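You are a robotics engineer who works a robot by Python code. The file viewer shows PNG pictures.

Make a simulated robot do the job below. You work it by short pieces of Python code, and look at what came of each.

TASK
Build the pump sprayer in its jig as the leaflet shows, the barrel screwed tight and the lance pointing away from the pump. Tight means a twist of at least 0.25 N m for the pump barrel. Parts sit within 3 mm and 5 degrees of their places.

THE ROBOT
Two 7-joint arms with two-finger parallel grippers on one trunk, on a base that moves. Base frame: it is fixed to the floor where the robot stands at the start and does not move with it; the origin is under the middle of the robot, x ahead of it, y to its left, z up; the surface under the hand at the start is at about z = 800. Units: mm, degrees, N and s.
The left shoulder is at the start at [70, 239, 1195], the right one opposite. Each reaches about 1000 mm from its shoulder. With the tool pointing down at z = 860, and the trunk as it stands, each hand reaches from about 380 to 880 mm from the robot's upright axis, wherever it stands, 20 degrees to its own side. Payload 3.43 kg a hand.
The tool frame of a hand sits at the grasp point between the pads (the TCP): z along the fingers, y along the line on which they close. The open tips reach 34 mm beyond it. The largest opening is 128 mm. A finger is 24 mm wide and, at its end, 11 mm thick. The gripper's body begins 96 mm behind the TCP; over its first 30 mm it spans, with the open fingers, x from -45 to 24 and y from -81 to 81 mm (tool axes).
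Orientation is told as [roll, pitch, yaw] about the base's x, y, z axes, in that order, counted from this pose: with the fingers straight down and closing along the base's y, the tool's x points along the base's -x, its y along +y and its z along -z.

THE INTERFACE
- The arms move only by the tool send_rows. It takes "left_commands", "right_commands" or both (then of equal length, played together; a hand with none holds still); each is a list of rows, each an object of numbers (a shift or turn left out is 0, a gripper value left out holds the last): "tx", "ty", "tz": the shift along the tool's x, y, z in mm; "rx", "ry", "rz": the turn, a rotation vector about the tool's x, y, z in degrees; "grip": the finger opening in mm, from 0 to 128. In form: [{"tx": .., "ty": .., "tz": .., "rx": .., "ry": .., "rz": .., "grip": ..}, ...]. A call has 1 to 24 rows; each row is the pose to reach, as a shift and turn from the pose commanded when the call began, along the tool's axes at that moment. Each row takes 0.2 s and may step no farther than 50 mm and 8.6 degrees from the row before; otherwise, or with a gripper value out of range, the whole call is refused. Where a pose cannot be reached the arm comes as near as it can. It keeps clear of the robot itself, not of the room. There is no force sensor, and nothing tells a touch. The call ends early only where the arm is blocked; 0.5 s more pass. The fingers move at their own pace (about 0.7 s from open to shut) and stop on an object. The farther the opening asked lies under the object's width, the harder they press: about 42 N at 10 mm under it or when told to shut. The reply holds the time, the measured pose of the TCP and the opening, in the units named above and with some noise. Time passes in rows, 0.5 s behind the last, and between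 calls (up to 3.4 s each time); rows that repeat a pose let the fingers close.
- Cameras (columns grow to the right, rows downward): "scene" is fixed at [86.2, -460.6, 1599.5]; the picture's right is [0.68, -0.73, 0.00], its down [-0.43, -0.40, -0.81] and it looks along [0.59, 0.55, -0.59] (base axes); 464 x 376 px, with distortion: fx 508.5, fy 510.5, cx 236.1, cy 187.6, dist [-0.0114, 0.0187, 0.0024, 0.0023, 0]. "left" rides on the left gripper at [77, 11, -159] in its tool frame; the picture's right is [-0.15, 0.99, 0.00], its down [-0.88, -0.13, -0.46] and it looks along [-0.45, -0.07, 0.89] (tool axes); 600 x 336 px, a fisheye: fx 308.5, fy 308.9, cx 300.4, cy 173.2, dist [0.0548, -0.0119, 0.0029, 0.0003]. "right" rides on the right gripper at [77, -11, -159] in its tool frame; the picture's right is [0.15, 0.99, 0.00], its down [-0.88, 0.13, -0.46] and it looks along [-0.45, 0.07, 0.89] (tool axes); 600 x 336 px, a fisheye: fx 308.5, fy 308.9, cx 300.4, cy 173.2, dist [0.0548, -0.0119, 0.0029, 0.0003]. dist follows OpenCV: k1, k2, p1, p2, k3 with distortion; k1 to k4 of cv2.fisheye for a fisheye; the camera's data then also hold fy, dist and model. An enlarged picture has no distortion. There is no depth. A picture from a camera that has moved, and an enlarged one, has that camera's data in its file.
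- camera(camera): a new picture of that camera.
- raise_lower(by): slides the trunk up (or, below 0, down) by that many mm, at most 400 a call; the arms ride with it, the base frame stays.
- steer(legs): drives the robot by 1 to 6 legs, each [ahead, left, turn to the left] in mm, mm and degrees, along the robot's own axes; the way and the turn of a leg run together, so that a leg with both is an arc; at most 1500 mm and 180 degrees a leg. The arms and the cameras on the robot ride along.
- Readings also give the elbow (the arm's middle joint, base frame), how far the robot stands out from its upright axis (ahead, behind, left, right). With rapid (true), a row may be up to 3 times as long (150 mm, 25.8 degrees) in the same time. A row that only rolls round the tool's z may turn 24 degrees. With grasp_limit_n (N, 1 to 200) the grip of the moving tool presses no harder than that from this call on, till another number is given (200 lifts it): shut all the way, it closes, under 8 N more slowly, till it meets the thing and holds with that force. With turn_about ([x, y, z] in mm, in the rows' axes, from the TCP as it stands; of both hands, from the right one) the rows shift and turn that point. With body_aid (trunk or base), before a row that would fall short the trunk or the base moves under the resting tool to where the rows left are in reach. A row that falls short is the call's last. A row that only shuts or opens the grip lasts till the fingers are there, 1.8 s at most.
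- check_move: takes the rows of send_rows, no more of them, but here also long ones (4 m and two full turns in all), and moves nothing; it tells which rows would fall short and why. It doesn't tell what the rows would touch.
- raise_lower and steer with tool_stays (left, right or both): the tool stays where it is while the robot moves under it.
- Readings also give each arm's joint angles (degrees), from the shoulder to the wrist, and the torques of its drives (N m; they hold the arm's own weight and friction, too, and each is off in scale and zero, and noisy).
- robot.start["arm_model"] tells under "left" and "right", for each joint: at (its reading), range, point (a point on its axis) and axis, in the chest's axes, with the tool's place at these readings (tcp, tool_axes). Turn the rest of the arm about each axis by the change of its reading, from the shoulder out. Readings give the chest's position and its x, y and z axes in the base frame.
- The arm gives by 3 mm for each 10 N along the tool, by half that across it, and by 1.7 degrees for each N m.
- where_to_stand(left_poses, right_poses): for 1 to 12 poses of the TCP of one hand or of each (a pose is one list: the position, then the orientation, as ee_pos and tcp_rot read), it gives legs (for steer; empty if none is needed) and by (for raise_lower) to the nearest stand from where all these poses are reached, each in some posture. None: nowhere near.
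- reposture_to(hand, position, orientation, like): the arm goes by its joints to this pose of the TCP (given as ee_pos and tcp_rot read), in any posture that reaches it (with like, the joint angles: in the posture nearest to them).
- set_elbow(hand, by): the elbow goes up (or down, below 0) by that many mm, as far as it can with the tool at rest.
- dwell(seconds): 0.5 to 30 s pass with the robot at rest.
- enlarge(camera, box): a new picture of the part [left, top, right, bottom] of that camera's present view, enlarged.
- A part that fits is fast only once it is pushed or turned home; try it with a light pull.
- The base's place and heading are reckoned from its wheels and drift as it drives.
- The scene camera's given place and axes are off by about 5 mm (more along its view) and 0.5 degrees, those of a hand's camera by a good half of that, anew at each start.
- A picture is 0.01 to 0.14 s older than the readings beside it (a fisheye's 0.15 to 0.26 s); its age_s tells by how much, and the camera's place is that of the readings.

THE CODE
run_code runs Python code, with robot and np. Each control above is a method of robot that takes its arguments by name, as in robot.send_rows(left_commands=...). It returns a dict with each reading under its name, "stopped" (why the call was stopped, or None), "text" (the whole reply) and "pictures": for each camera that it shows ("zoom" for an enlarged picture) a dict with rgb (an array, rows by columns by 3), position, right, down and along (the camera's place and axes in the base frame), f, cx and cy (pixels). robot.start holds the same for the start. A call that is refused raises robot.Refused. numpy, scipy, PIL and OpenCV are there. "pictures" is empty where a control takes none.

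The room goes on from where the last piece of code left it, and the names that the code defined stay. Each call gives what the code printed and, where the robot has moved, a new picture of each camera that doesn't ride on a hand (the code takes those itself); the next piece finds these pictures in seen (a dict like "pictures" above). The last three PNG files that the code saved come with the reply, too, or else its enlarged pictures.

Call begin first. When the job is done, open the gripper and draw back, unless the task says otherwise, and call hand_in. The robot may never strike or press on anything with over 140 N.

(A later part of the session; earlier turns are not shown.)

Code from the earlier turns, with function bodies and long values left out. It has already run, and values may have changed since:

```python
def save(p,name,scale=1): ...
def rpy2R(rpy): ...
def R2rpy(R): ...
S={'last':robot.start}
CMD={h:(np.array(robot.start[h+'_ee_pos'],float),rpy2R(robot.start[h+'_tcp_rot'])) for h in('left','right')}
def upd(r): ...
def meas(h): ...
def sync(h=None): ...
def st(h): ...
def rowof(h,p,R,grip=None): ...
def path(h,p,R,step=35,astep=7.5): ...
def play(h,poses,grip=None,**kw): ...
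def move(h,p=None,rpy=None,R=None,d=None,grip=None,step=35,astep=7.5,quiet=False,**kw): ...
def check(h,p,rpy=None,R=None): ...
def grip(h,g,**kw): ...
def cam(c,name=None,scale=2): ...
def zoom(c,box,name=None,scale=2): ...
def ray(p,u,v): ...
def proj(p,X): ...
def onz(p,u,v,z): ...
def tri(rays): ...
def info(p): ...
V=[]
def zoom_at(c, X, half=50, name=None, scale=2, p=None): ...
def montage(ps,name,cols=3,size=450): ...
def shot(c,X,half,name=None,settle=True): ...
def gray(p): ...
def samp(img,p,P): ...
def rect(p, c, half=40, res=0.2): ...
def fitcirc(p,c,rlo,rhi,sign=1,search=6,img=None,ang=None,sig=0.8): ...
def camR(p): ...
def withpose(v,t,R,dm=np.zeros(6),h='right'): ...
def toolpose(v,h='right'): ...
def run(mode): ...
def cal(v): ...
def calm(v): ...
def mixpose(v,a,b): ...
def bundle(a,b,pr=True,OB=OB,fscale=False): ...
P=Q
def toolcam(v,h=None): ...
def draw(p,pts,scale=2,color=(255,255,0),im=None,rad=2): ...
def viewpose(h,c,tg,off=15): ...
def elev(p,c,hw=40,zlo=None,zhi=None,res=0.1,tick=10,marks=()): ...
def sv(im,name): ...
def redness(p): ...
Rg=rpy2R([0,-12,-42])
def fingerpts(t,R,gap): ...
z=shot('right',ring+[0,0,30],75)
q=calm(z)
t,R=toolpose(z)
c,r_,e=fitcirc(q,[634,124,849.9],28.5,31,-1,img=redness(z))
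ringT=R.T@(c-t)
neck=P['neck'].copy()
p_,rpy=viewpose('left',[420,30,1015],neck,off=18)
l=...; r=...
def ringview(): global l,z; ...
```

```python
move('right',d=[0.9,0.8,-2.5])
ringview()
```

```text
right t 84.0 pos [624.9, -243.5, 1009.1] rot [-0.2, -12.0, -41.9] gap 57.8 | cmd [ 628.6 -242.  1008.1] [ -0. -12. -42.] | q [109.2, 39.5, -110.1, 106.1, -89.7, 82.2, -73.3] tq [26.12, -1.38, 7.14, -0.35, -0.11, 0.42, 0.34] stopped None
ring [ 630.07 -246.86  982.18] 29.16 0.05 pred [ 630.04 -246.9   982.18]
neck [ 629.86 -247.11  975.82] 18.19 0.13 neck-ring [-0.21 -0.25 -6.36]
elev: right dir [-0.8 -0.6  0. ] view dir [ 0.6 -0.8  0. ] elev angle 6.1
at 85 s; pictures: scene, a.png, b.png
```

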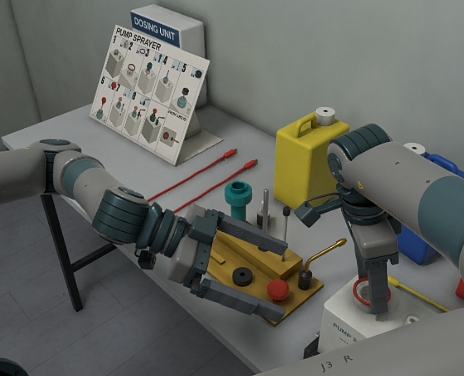

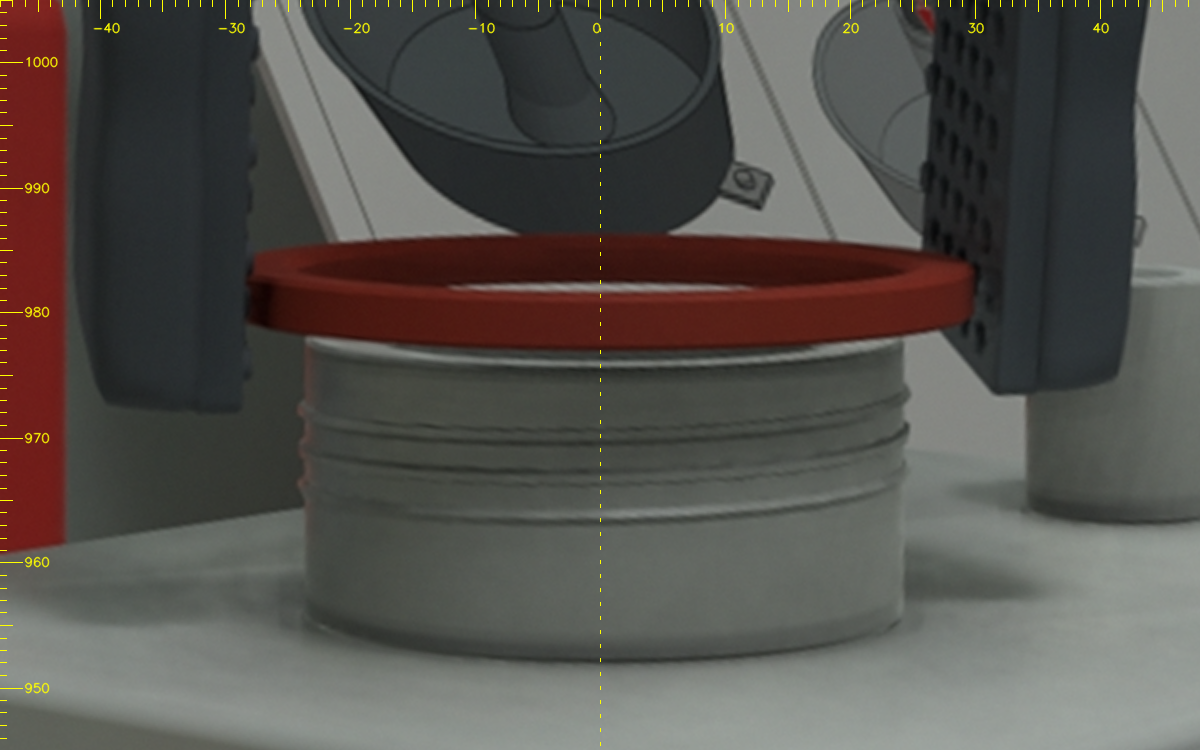

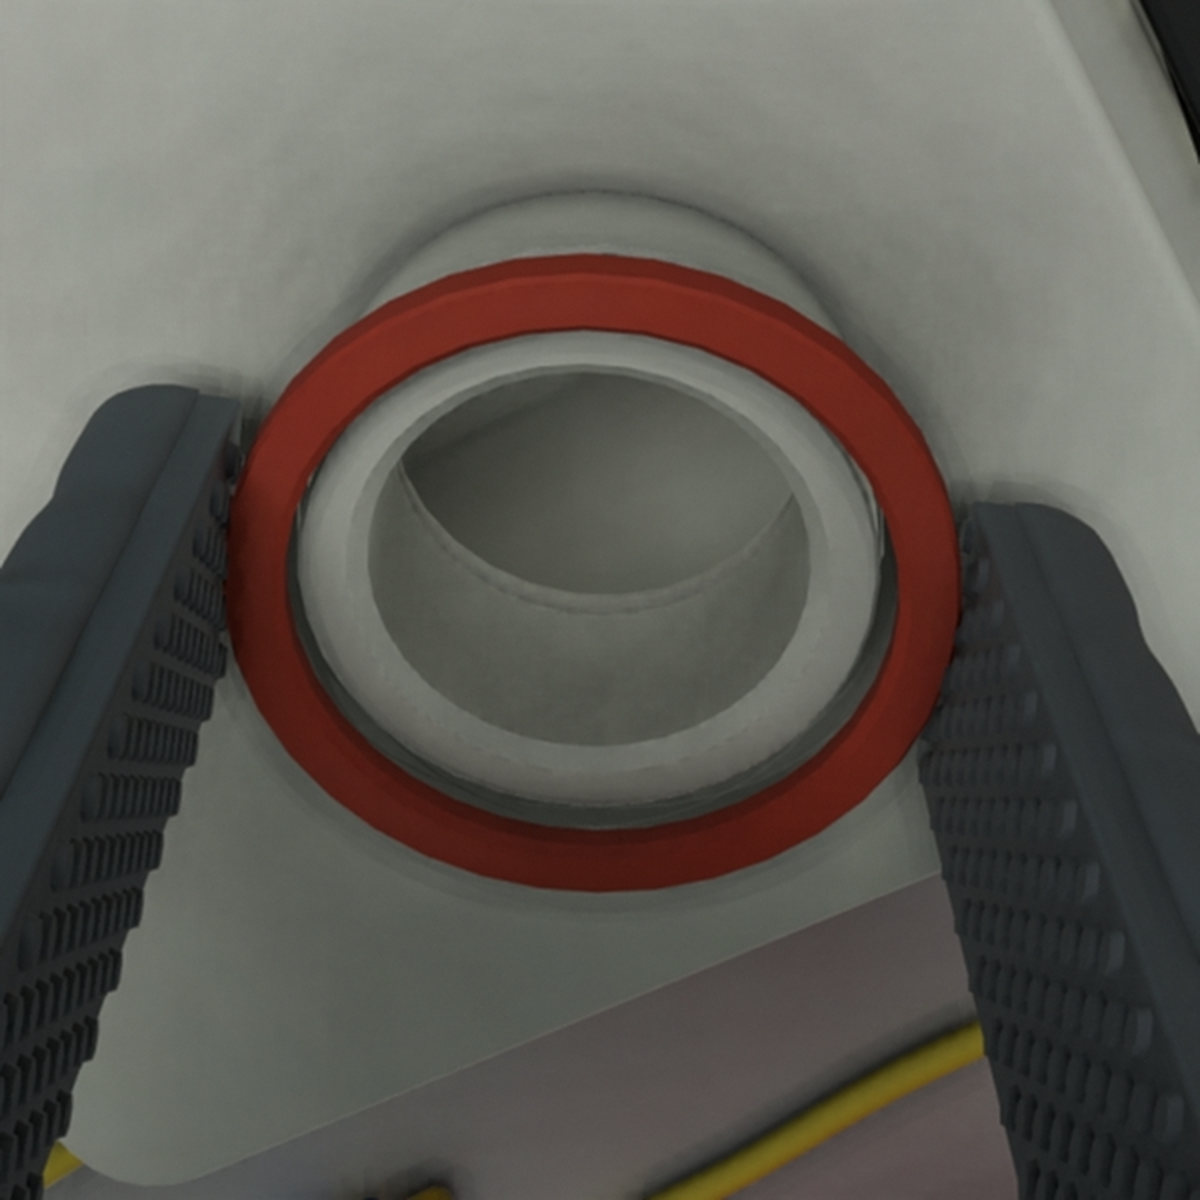

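```python
move('right',d=[-0.2,0,-7],step=1.5)
ringview()
```

```text
right t 86.3 pos [625.9, -243.4, 1002.0] rot [-0.2, -12.0, -42.0] gap 57.8 | cmd [ 628.4 -242.  1001.1] [ -0. -12. -42.] | q [108.5, 39.6, -110.3, 106.2, -90.4, 81.7, -73.1] tq [25.28, -1.31, 6.75, -0.05, 0.06, 0.52, 0.33] stopped None
ring [ 630.55 -247.1   975.51] 29.16 0.04 pred [ 630.48 -247.15  975.51]
neck [ 630.6  -247.16  975.82] 18.16 0.11 neck-ring [ 0.06 -0.06  0.31]
elev: right dir [-0.8 -0.6  0. ] view dir [ 0.6 -0.8  0. ] elev angle 6.1
at 87 s; pictures: scene, a.png, b.png
```

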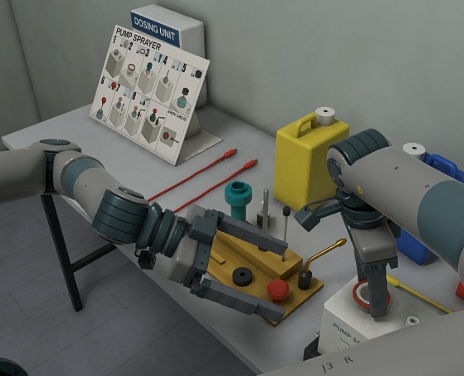

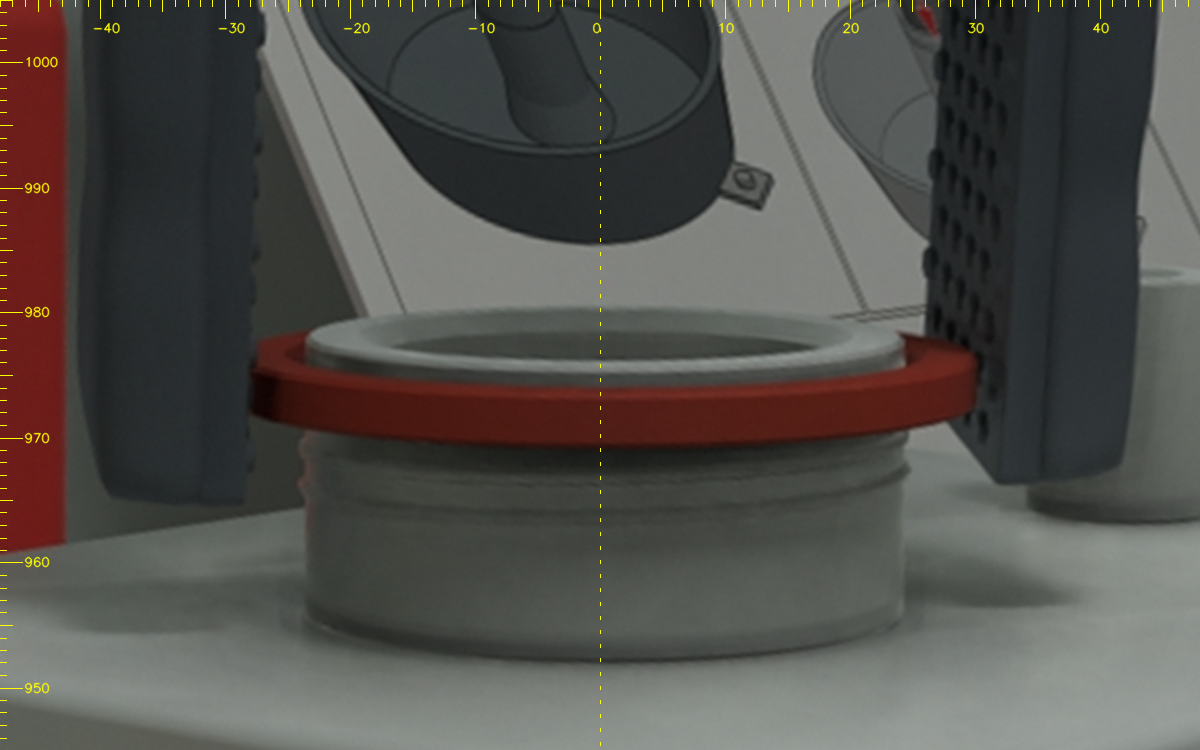

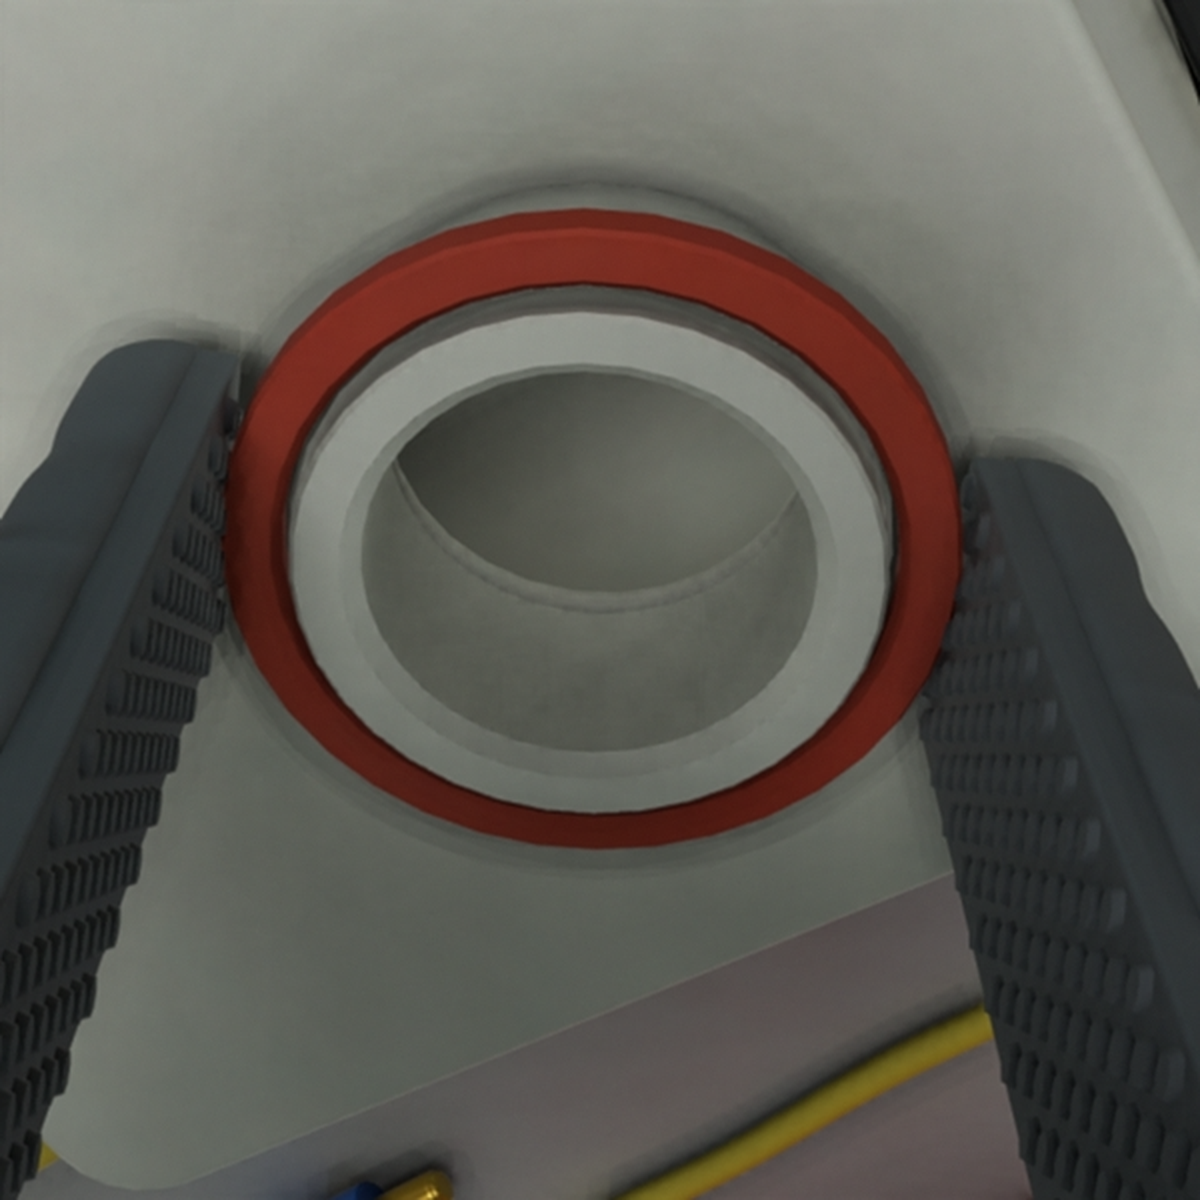

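```python
move('right',d=[0,0,-10.3],step=1.5)
l=shot('left',neck,45); im1=elev(calm(l),neck,48,945,990,0.08)
grip('right',70)
z=shot('right',neck-[0,0,12],70,'b.png')
l=shot('left',neck,45,settle=False); im2=elev(calm(l),neck,48,945,990,0.08)
sv(np.vstack([im1,im2]),'a.png')
```

```text
right t 88.6 pos [625.5, -242.2, 992.3] rot [-0.1, -12.1, -42.0] gap 57.9 | cmd [ 628.4 -242.   990.8] [ -0. -12. -42.] | q [107.5, 39.6, -110.6, 106.2, -91.4, 81.0, -72.8] tq [24.63, 0.23, 6.11, 0.72, 0.12, 0.57, 0.26] stopped None
elev: right dir [-0.8 -0.6  0. ] view dir [ 0.6 -0.8  0. ] elev angle 6.1
right t 89.4 pos [625.8, -243.8, 991.1] rot [0.0, -12.0, -42.0] gap 69.8 | cmd [ 628.4 -242.   990.8] [ -0. -12. -42.] | q [107.6, 39.7, -110.5, 106.3, -91.3, 81.0, -72.8] tq [26.13, 0.22, 6.68, -0.81, -0.01, 0.39, 0.16] stopped None
elev: right dir [-0.8 -0.6  0. ] view dir [ 0.6 -0.8  0. ] elev angle 6.1
at 90 s; pictures: scene, b.png, a.png
```

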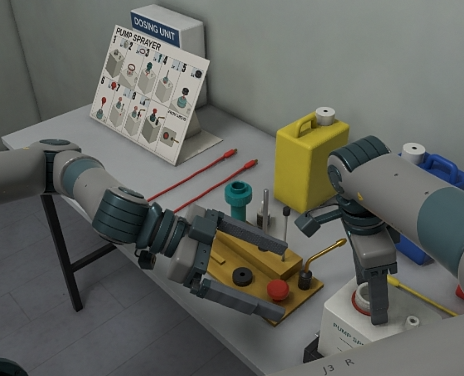

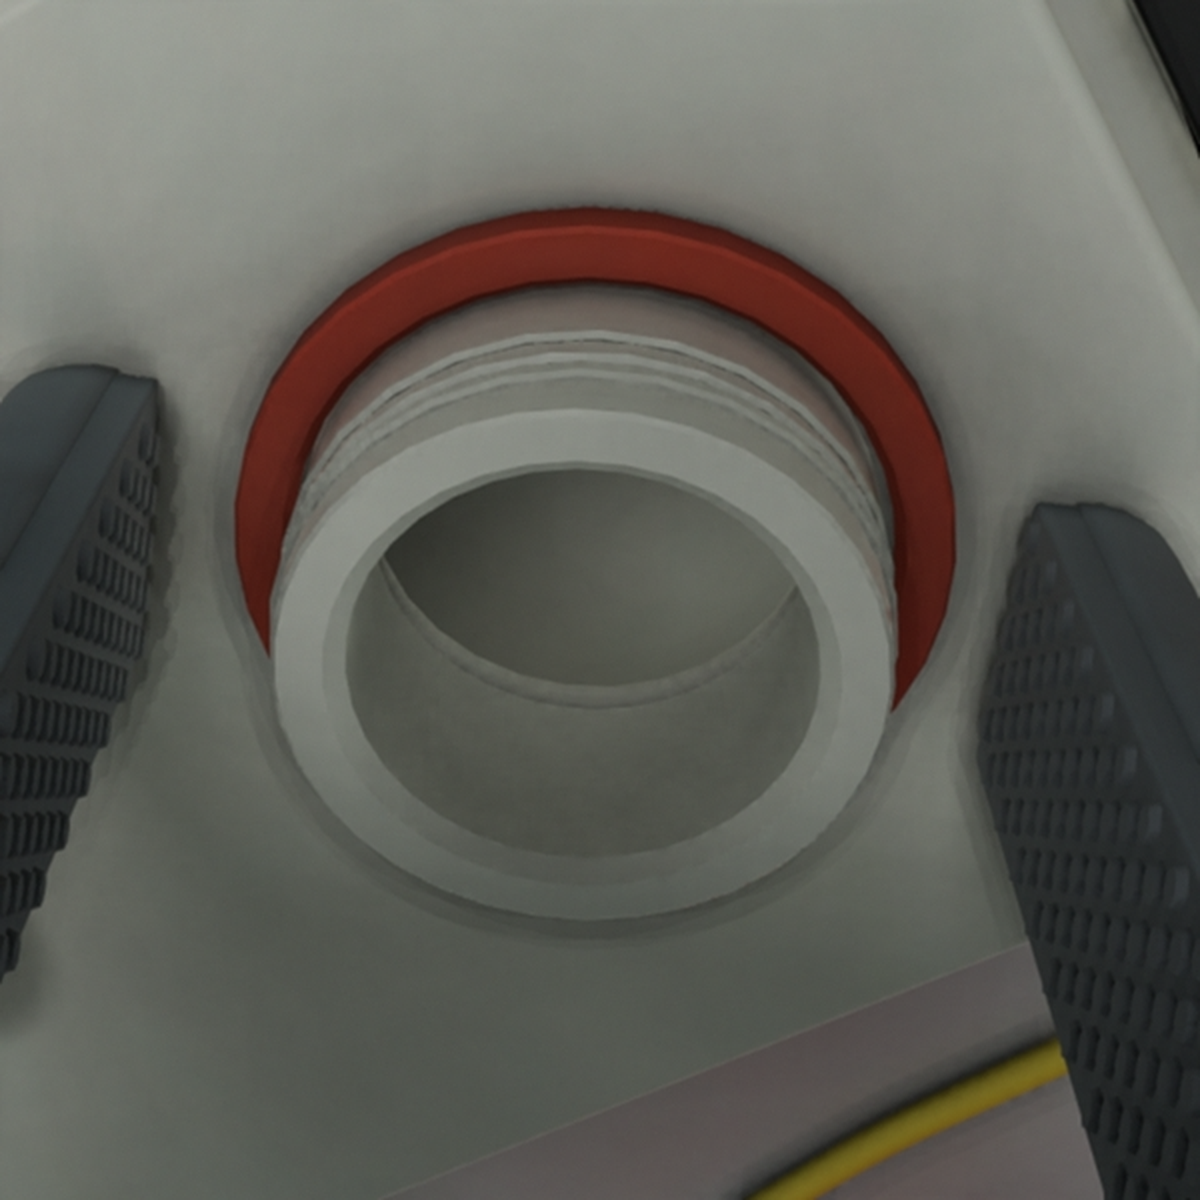

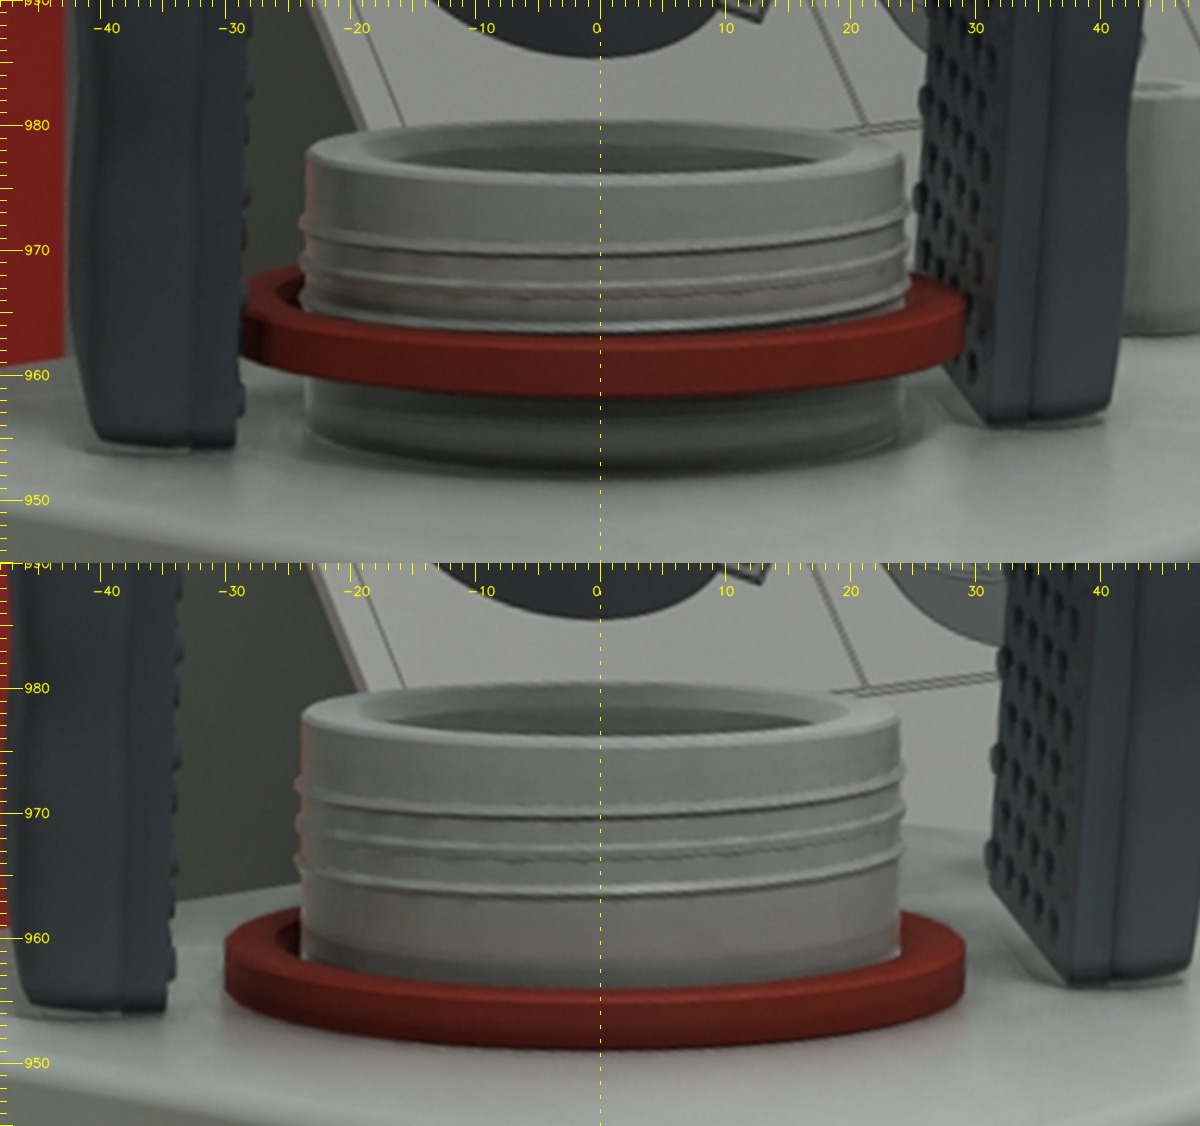

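```python
move('right',d=[0,0,60],step=15,grip=80)
move('right',[650,-240,1130],rpy=[0,0,0],grip=90)
z=shot('right',(P['neck']+P['outlet'])/2,70); V.append(z)
move('right',[680,119,1100],rpy=[0,0,0])
move('right',[713,121,1040],rpy=[0,0,0])
z=shot('right',P['barrel'],60,'a.png'); q=calm(z)
def teal(p):
    a=np.asarray(p['rgb'],float); return (a[...,1]+a[...,2])/2-a[...,0]
print(fitcirc(q,[711,119,951.5],28.5,30.5,-1,img=teal(z),ang=np.arange(-100,101,4),search=4))
print(fitcirc(q,[711,119,963],12,15.5,1,search=4))
print(toolpose(z)[0],z['tcp'][0])
sv(rect(q,[711,119,963],40,0.08),'b.png')
```

```text
right t 91.3 pos [625.3, -243.9, 1050.7] rot [0.0, -11.9, -42.0] gap 79.6 | cmd [ 628.4 -242.  1050.8] [ -0. -12. -42.] | q [113.1, 39.6, -108.8, 104.8, -85.6, 85.0, -75.5] tq [26.85, -1.26, 6.37, -1.0, 0.15, 0.43, 0.21] stopped None
right t 93.0 pos [648.4, -242.0, 1130.0] rot [0.2, 0.1, -0.1] gap 89.7 | cmd [ 650. -240. 1130.] [-0.  0. -0.] | q [113.2, 37.8, -100.5, 88.3, -72.0, 94.3, -130.3] tq [28.49, -2.0, 6.53, -0.89, 0.25, 0.32, 0.3] stopped None
right t 96.5 pos [678.8, 120.1, 1100.3] rot [0.1, 0.1, -0.2] gap 89.7 | cmd [ 680.  119. 1100.] [-0.  0.  0.] | q [107.5, -7.2, -98.6, 52.5, -69.8, 92.0, -121.0] tq [33.57, 5.53, 4.85, -1.43, 0.17, 0.23, 0.31] stopped None
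right t 98.0 pos [713.6, 120.3, 1042.2] rot [0.1, 0.1, -0.2] gap 89.7 | cmd [ 713.  121. 1040.] [0. 0. 0.] | q [101.8, -10.7, -100.7, 42.8, -72.8, 89.7, -127.4] tq [32.08, 4.17, 3.48, -0.75, 0.15, 0.41, 0.15] stopped None
(array([711.18213184, 120.67307608, 951.5       ]), np.float64(28.623827875075694), 0.028902461609899177)
(array([710.78918103, 120.56896881, 963.        ]), np.float64(13.167935629151478), 0.008870365766589394)
[ 713.18029645  120.33753101 1040.85015795] [ 712.   121.  1041.8]
at 98 s; pictures: scene, a.png, b.png
```

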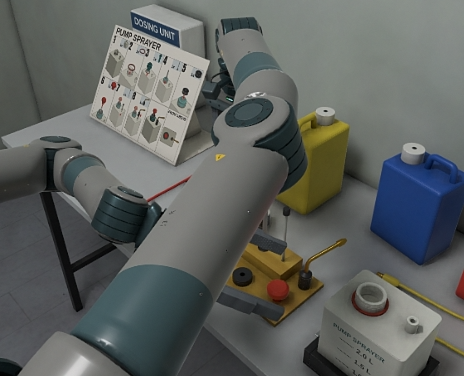

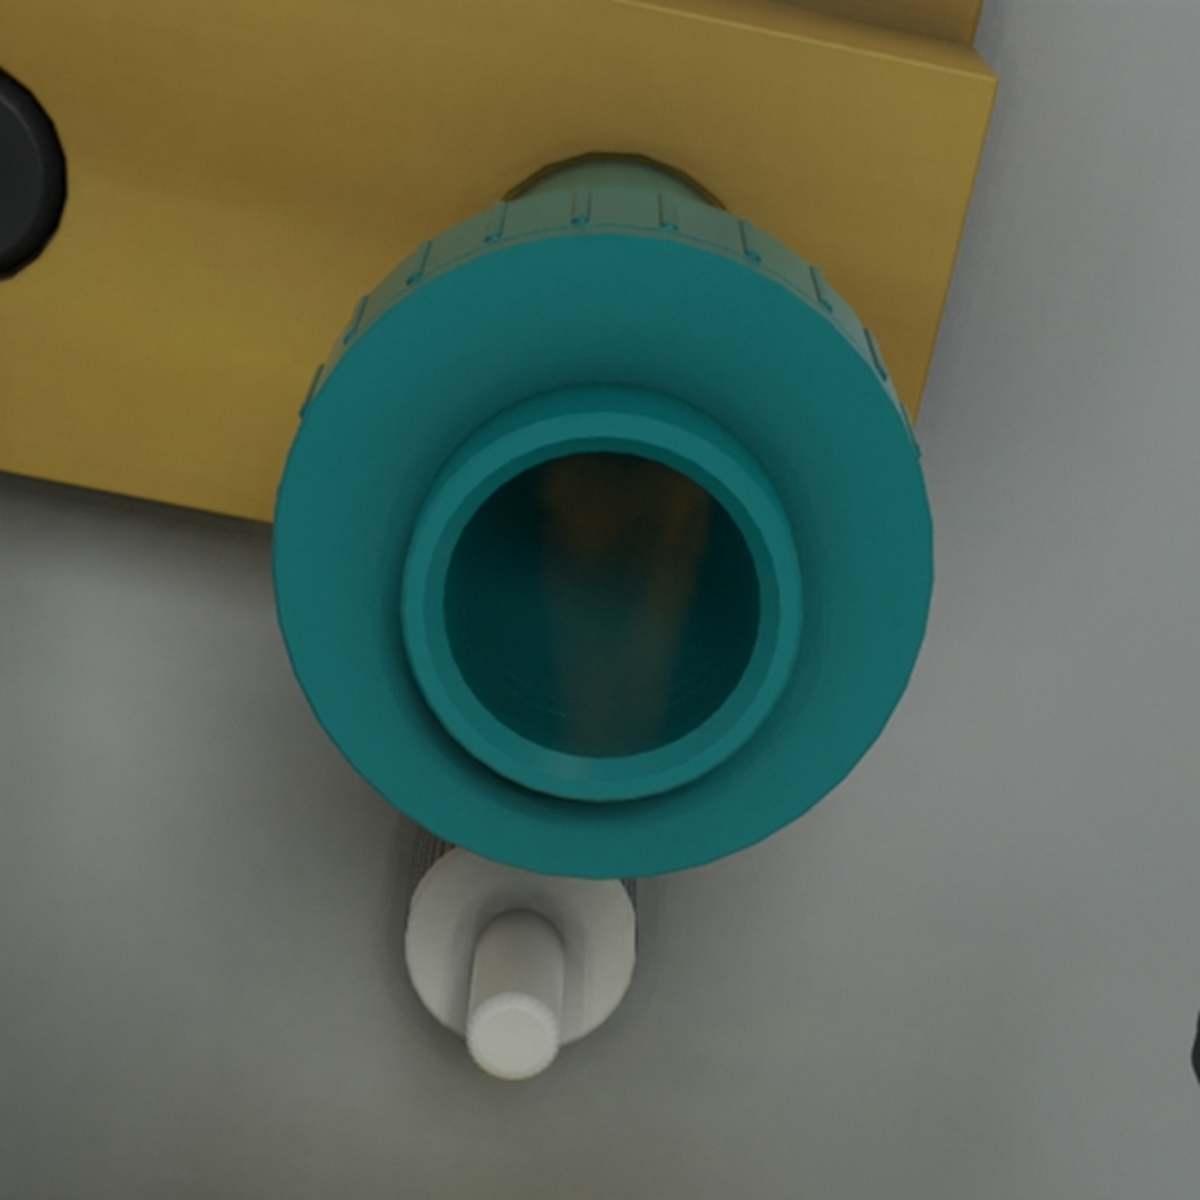

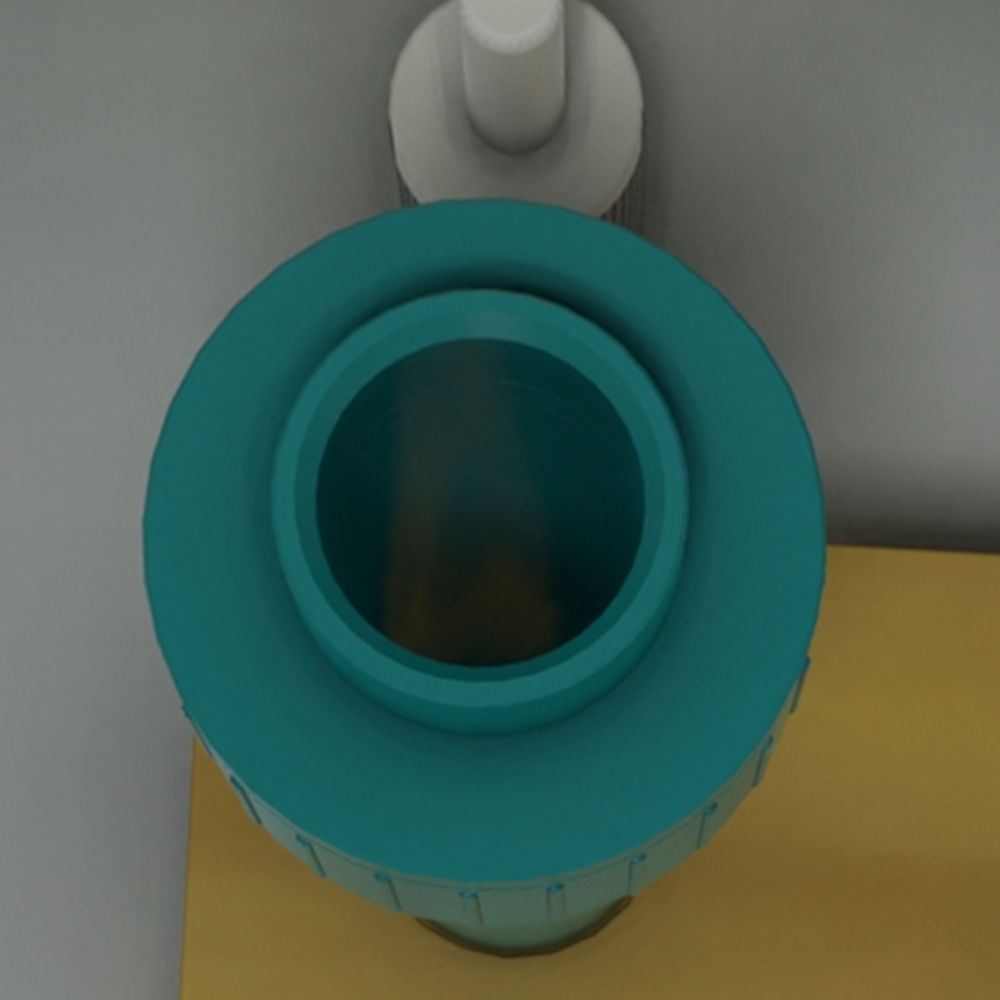

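```python
zb=[z]
move('right',d=[-1.8,0.3,-40],grip=78,step=15)
zb.append(shot('right',P['barrel'],65))
move('right',d=[0,0,-36],step=10)
zb.append(shot('right',P['barrel'],80,'a.png'))
for z in zb:
    q=calm(z); t,R=toolpose(z)
    a=fitcirc(q,[711,120,951.5],28,30,-1,img=teal(z),ang=np.arange(-60,61,3),search=3)
    b=fitcirc(q,[711,120,961.5],12.5,14,1,search=3)
    print('tool',np.round(t,1),'collar',np.round(a[0]-t,2),round(a[1],2),'bore',np.round(b[0]-t,2),round(b[1],2), np.round(R2rpy(R),2))
```

```text
right t 101.1 pos [710.2, 118.7, 1000.6] rot [0.0, 0.0, -0.2] gap 77.7 | cmd [ 711.2  121.3 1000. ] [0. 0. 0.] | q [99.0, -9.2, -101.9, 47.1, -74.6, 86.2, -124.9] tq [33.74, 3.78, 4.35, -0.44, 0.15, 0.28, 0.2] stopped None
right t 103.0 pos [709.1, 118.8, 964.6] rot [0.0, 0.0, -0.2] gap 77.7 | cmd [711.2 121.3 964. ] [0. 0. 0.] | q [96.2, -9.2, -103.0, 47.5, -76.2, 83.8, -124.6] tq [32.9, 3.11, 4.92, -0.19, 0.07, 0.27, 0.28] stopped None
tool [ 713.2  120.3 1040.9] collar [ -2.04   0.35 -89.35] 28.66 bore [ -1.92   0.29 -79.35] 13.25 [ 0.21 -0.04 -0.17]
tool [ 709.6  117.9 1001.1] collar [  2.19   1.69 -49.61] 28.75 bore [  2.37   1.66 -39.61] 13.29 [ 0.03 -0.04 -0.14]
tool [710.2 118.6 964.2] collar [  1.04   1.66 -12.74] 28.56 bore [ 1.18  1.62 -2.74] 13.21 [ 0.02 -0.06 -0.18]
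at 103 s; pictures: scene, a.png
```

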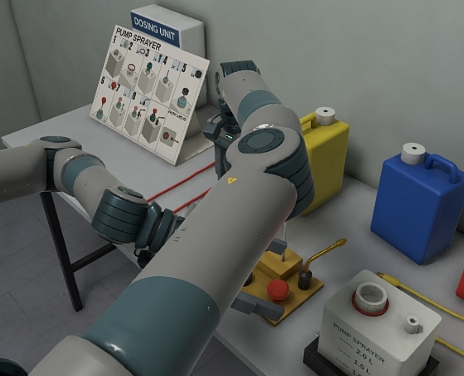

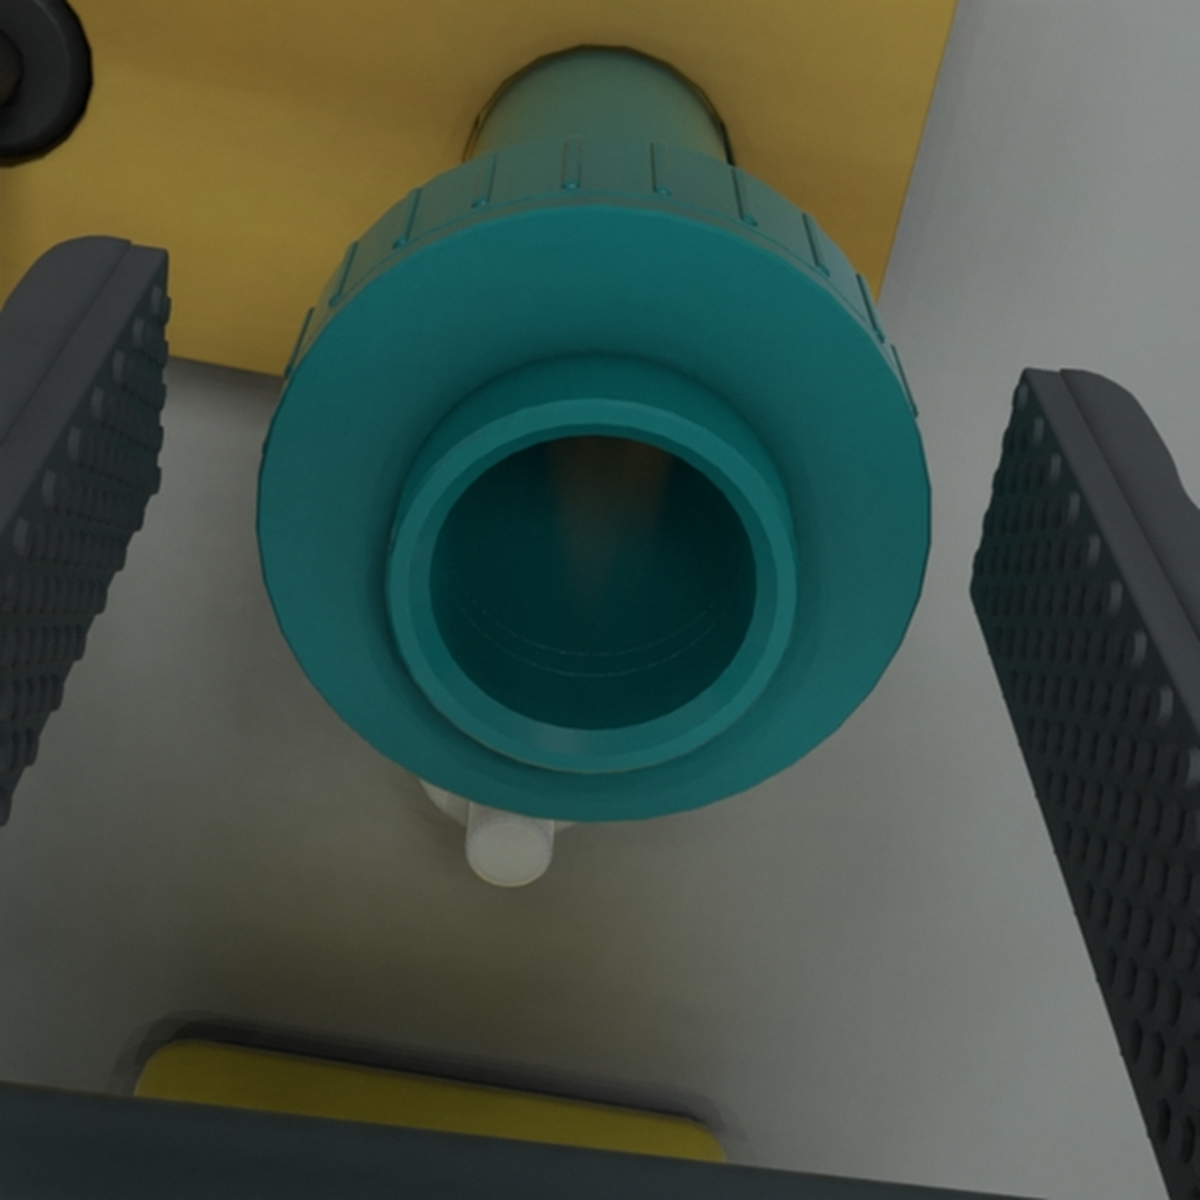

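```python
def barrelrel(z,dz=-12.7):
    q=calm(z); t,R=toolpose(z)
    a=fitcirc(q,t+[0,0,dz],28,30,-1,img=teal(z),ang=np.degrees(np.arctan2(-R[1,0],-R[0,0]))+np.arange(-60,61,3),search=3)
    b=fitcirc(q,t+[0,0,dz+10],12.5,14,1,search=3)
    print('tool',np.round(t,1),'collar',np.round(a[0]-t,2),round(a[1],2),'bore',np.round(b[0]-t,2),round(b[1],2),'bore(tool)',np.round(R.T@(b[0]-t),2), np.round(R2rpy(R),2))
    return b[0]-t
move('right',d=[1.0,1.2,0])
z=shot('right',P['barrel'],80); barrelrel(z)
grip('right',30,grasp_limit_n=30)
z=shot('right',P['barrel'],80,'a.png'); st('right'); barrelrel(z)
```

```text
right t 104.0 pos [710.4, 120.6, 965.4] rot [0.0, 0.0, -0.2] gap 77.7 | cmd [712.2 122.5 964. ] [0. 0. 0.] | q [96.1, -9.6, -102.9, 46.8, -76.2, 83.9, -124.9] tq [32.98, 2.82, 4.17, -0.39, 0.16, 0.41, 0.18] stopped None
tool [710.  119.2 964.3] collar [  0.39  -0.19 -12.7 ] 28.59 bore [ 0.53 -0.23 -2.7 ] 13.21 bore(tool) [-0.53 -0.23  2.7 ] [ 0.03 -0.09 -0.12]
right t 105.9 pos [711.3, 121.5, 965.9] rot [-0.1, 0.1, -0.2] gap 57.7 | cmd [712.2 122.5 964. ] [0. 0. 0.] | q [96.0, -9.8, -102.9, 46.1, -76.1, 84.1, -125.3] tq [32.95, 3.46, 4.24, -0.11, 0.36, 0.41, 0.27] stopped None
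right t 106.4 pos [711.4, 121.4, 965.8] rot [0.0, 0.1, -0.2] gap 57.7 | cmd [712.2 122.5 964. ] [0. 0. 0.] | q [96.0, -9.8, -102.9, 46.1, -76.1, 84.1, -125.3] tq [32.5, 3.43, 5.16, 0.14, 0.28, 0.41, 0.22] stopped None
tool [710.2 121.4 964.4] collar [  0.24   0.3  -12.7 ] 28.61 bore [ 0.45  0.31 -2.7 ] 13.21 bore(tool) [-0.45  0.31  2.7 ] [ 0.02  0.11 -0.23]
at 106 s; pictures: scene, a.png
```

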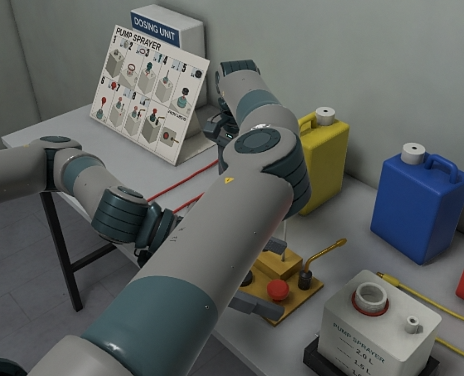

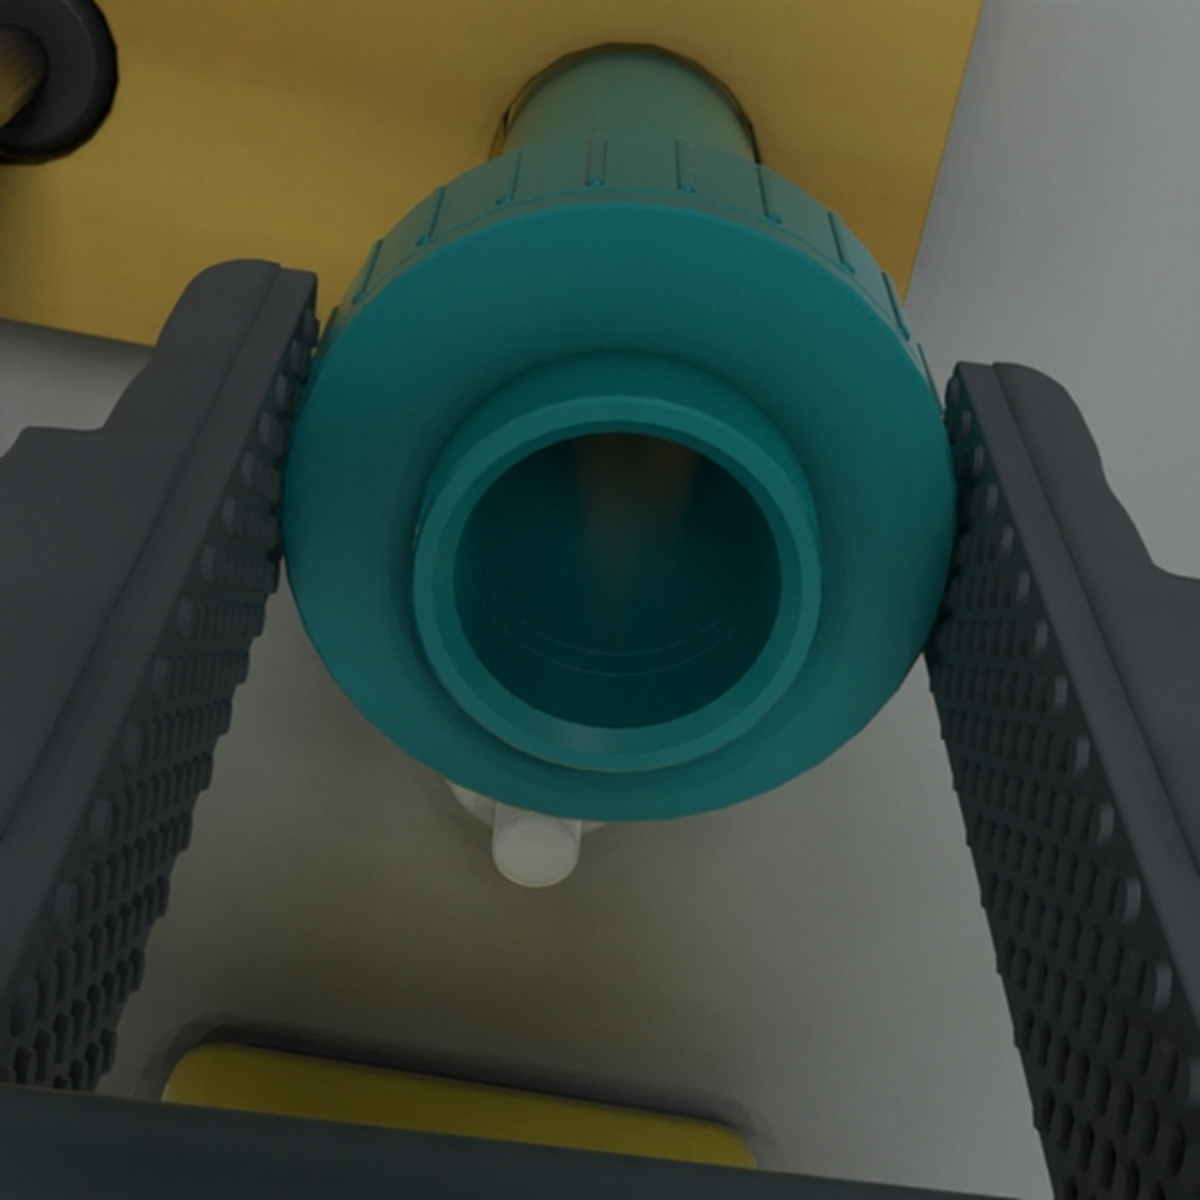

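```python
move('right',d=[0,0,55],step=6)
z=shot('right',CMD['right'][0]-[0,0,30],80,'a.png'); barrelrel(z)
move('right',[670,120,1100],step=20)
check('right',[660,120,1175])
```

```text
right t 108.9 pos [710.9, 119.7, 1019.4] rot [-0.1, 0.2, -0.2] gap 57.7 | cmd [ 712.2  122.5 1019. ] [0. 0. 0.] | q [100.0, -10.1, -101.5, 45.0, -73.8, 87.7, -126.1] tq [34.69, 3.29, 4.07, -1.33, 0.25, 0.35, 0.21] stopped None
tool [ 710.4  120.4 1019.8] collar [  0.2    0.26 -12.7 ] 28.6 bore [ 0.43  0.32 -2.7 ] 13.21 bore(tool) [-0.44  0.32  2.7 ] [-0.07  0.23 -0.12]
right t 110.9 pos [667.8, 119.1, 1100.0] rot [-0.1, 0.2, -0.2] gap 57.7 | cmd [ 670.  120. 1100.] [0. 0. 0.] | q [107.2, -5.9, -97.7, 56.4, -70.6, 91.7, -118.3] tq [32.39, 4.87, 5.27, -1.76, 0.31, 0.4, 0.23] stopped None
every row is in reach
at 111 s; pictures: scene, a.png
```

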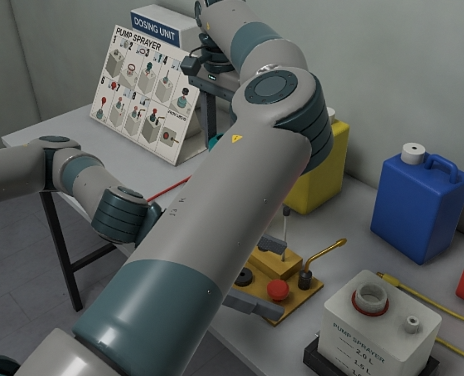

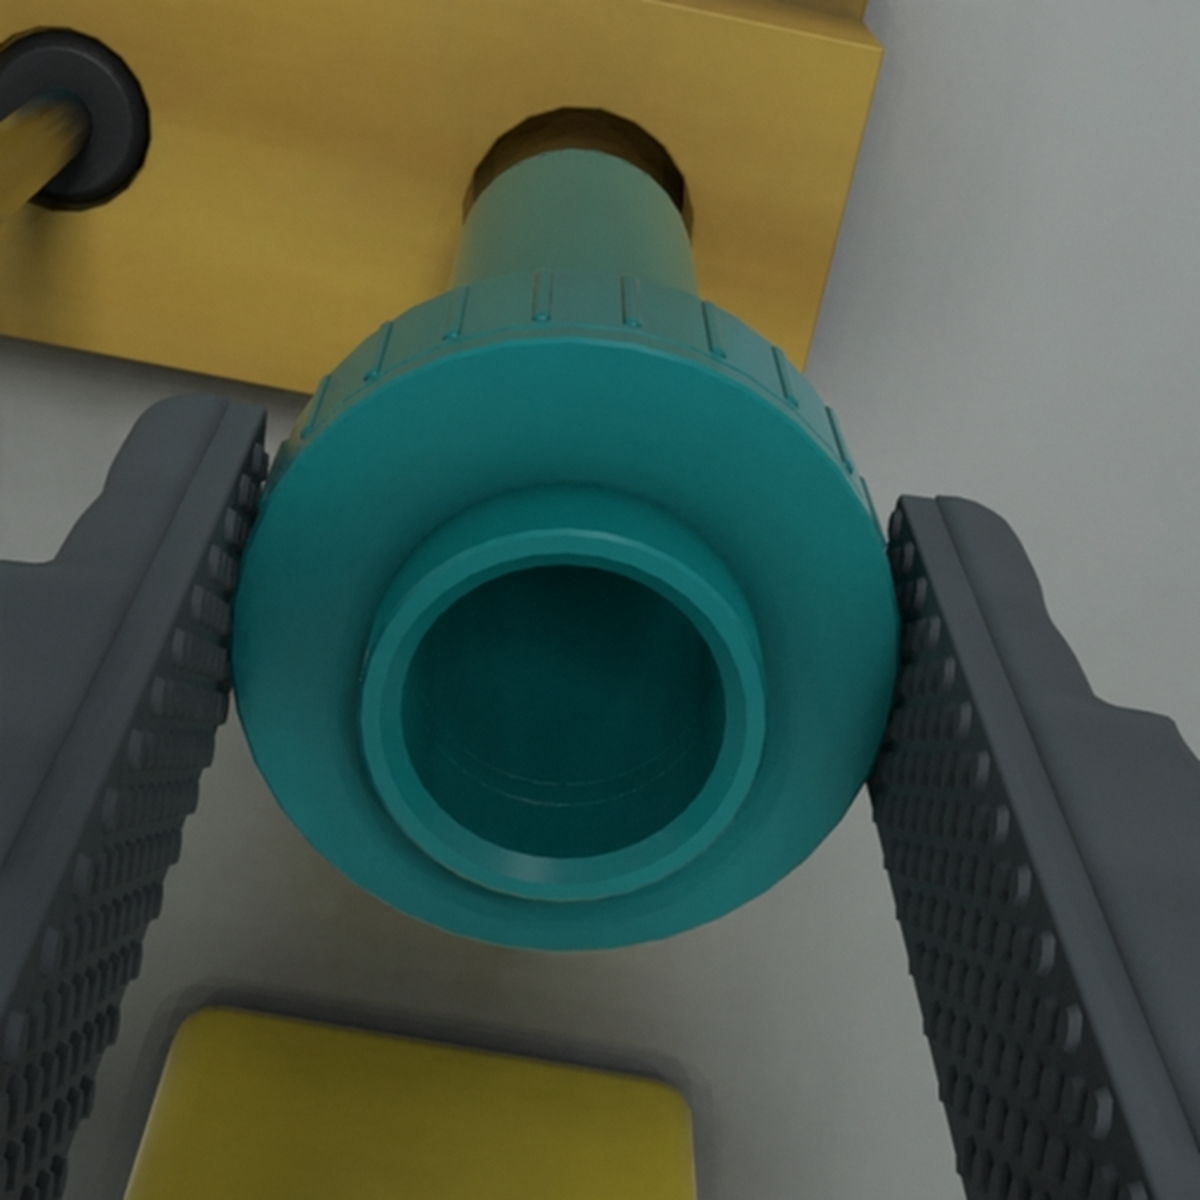

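```python
move('right',[660,120,1182],step=25)
move('right',[660,-200,1182],step=30)
move('right',[632,-245.5,1175],rpy=[0,0,20],step=20)
l=shot('left',neck+[0,0,40],65)
sv(elev(calm(l),neck,45,950,1090,0.12),'a.png')
z=shot('right',neck+[0,0,40],45,'b.png',settle=False)
```

```text
right t 112.2 pos [657.7, 118.4, 1181.5] rot [-0.1, 0.2, -0.2] gap 57.7 | cmd [ 660.  120. 1182.] [0. 0. 0.] | q [113.7, -7.4, -95.8, 51.3, -66.2, 97.9, -120.7] tq [31.57, 6.04, 4.46, -1.76, 0.24, 0.48, 0.19] stopped None
right t 115.8 pos [656.3, -201.0, 1181.8] rot [0.0, -0.1, -0.1] gap 57.7 | cmd [ 660. -200. 1182.] [0. 0. 0.] | q [116.0, 31.6, -97.9, 81.8, -69.2, 98.7, -129.5] tq [28.5, -1.32, 6.32, -0.87, 0.17, 0.36, 0.3] stopped None
right t 116.9 pos [629.8, -247.5, 1175.3] rot [-0.1, 0.3, 20.0] gap 57.7 | cmd [ 632.  -245.5 1175. ] [ 0.  0. 20.] | q [115.6, 38.4, -96.6, 88.5, -70.3, 100.0, -149.4] tq [28.64, -1.85, 7.03, -1.91, 0.35, 0.56, 0.21] stopped None
elev: right dir [-0.8 -0.6  0. ] view dir [ 0.6 -0.8  0. ] elev angle 6.1
at 117 s; pictures: scene, a.png, b.png
```

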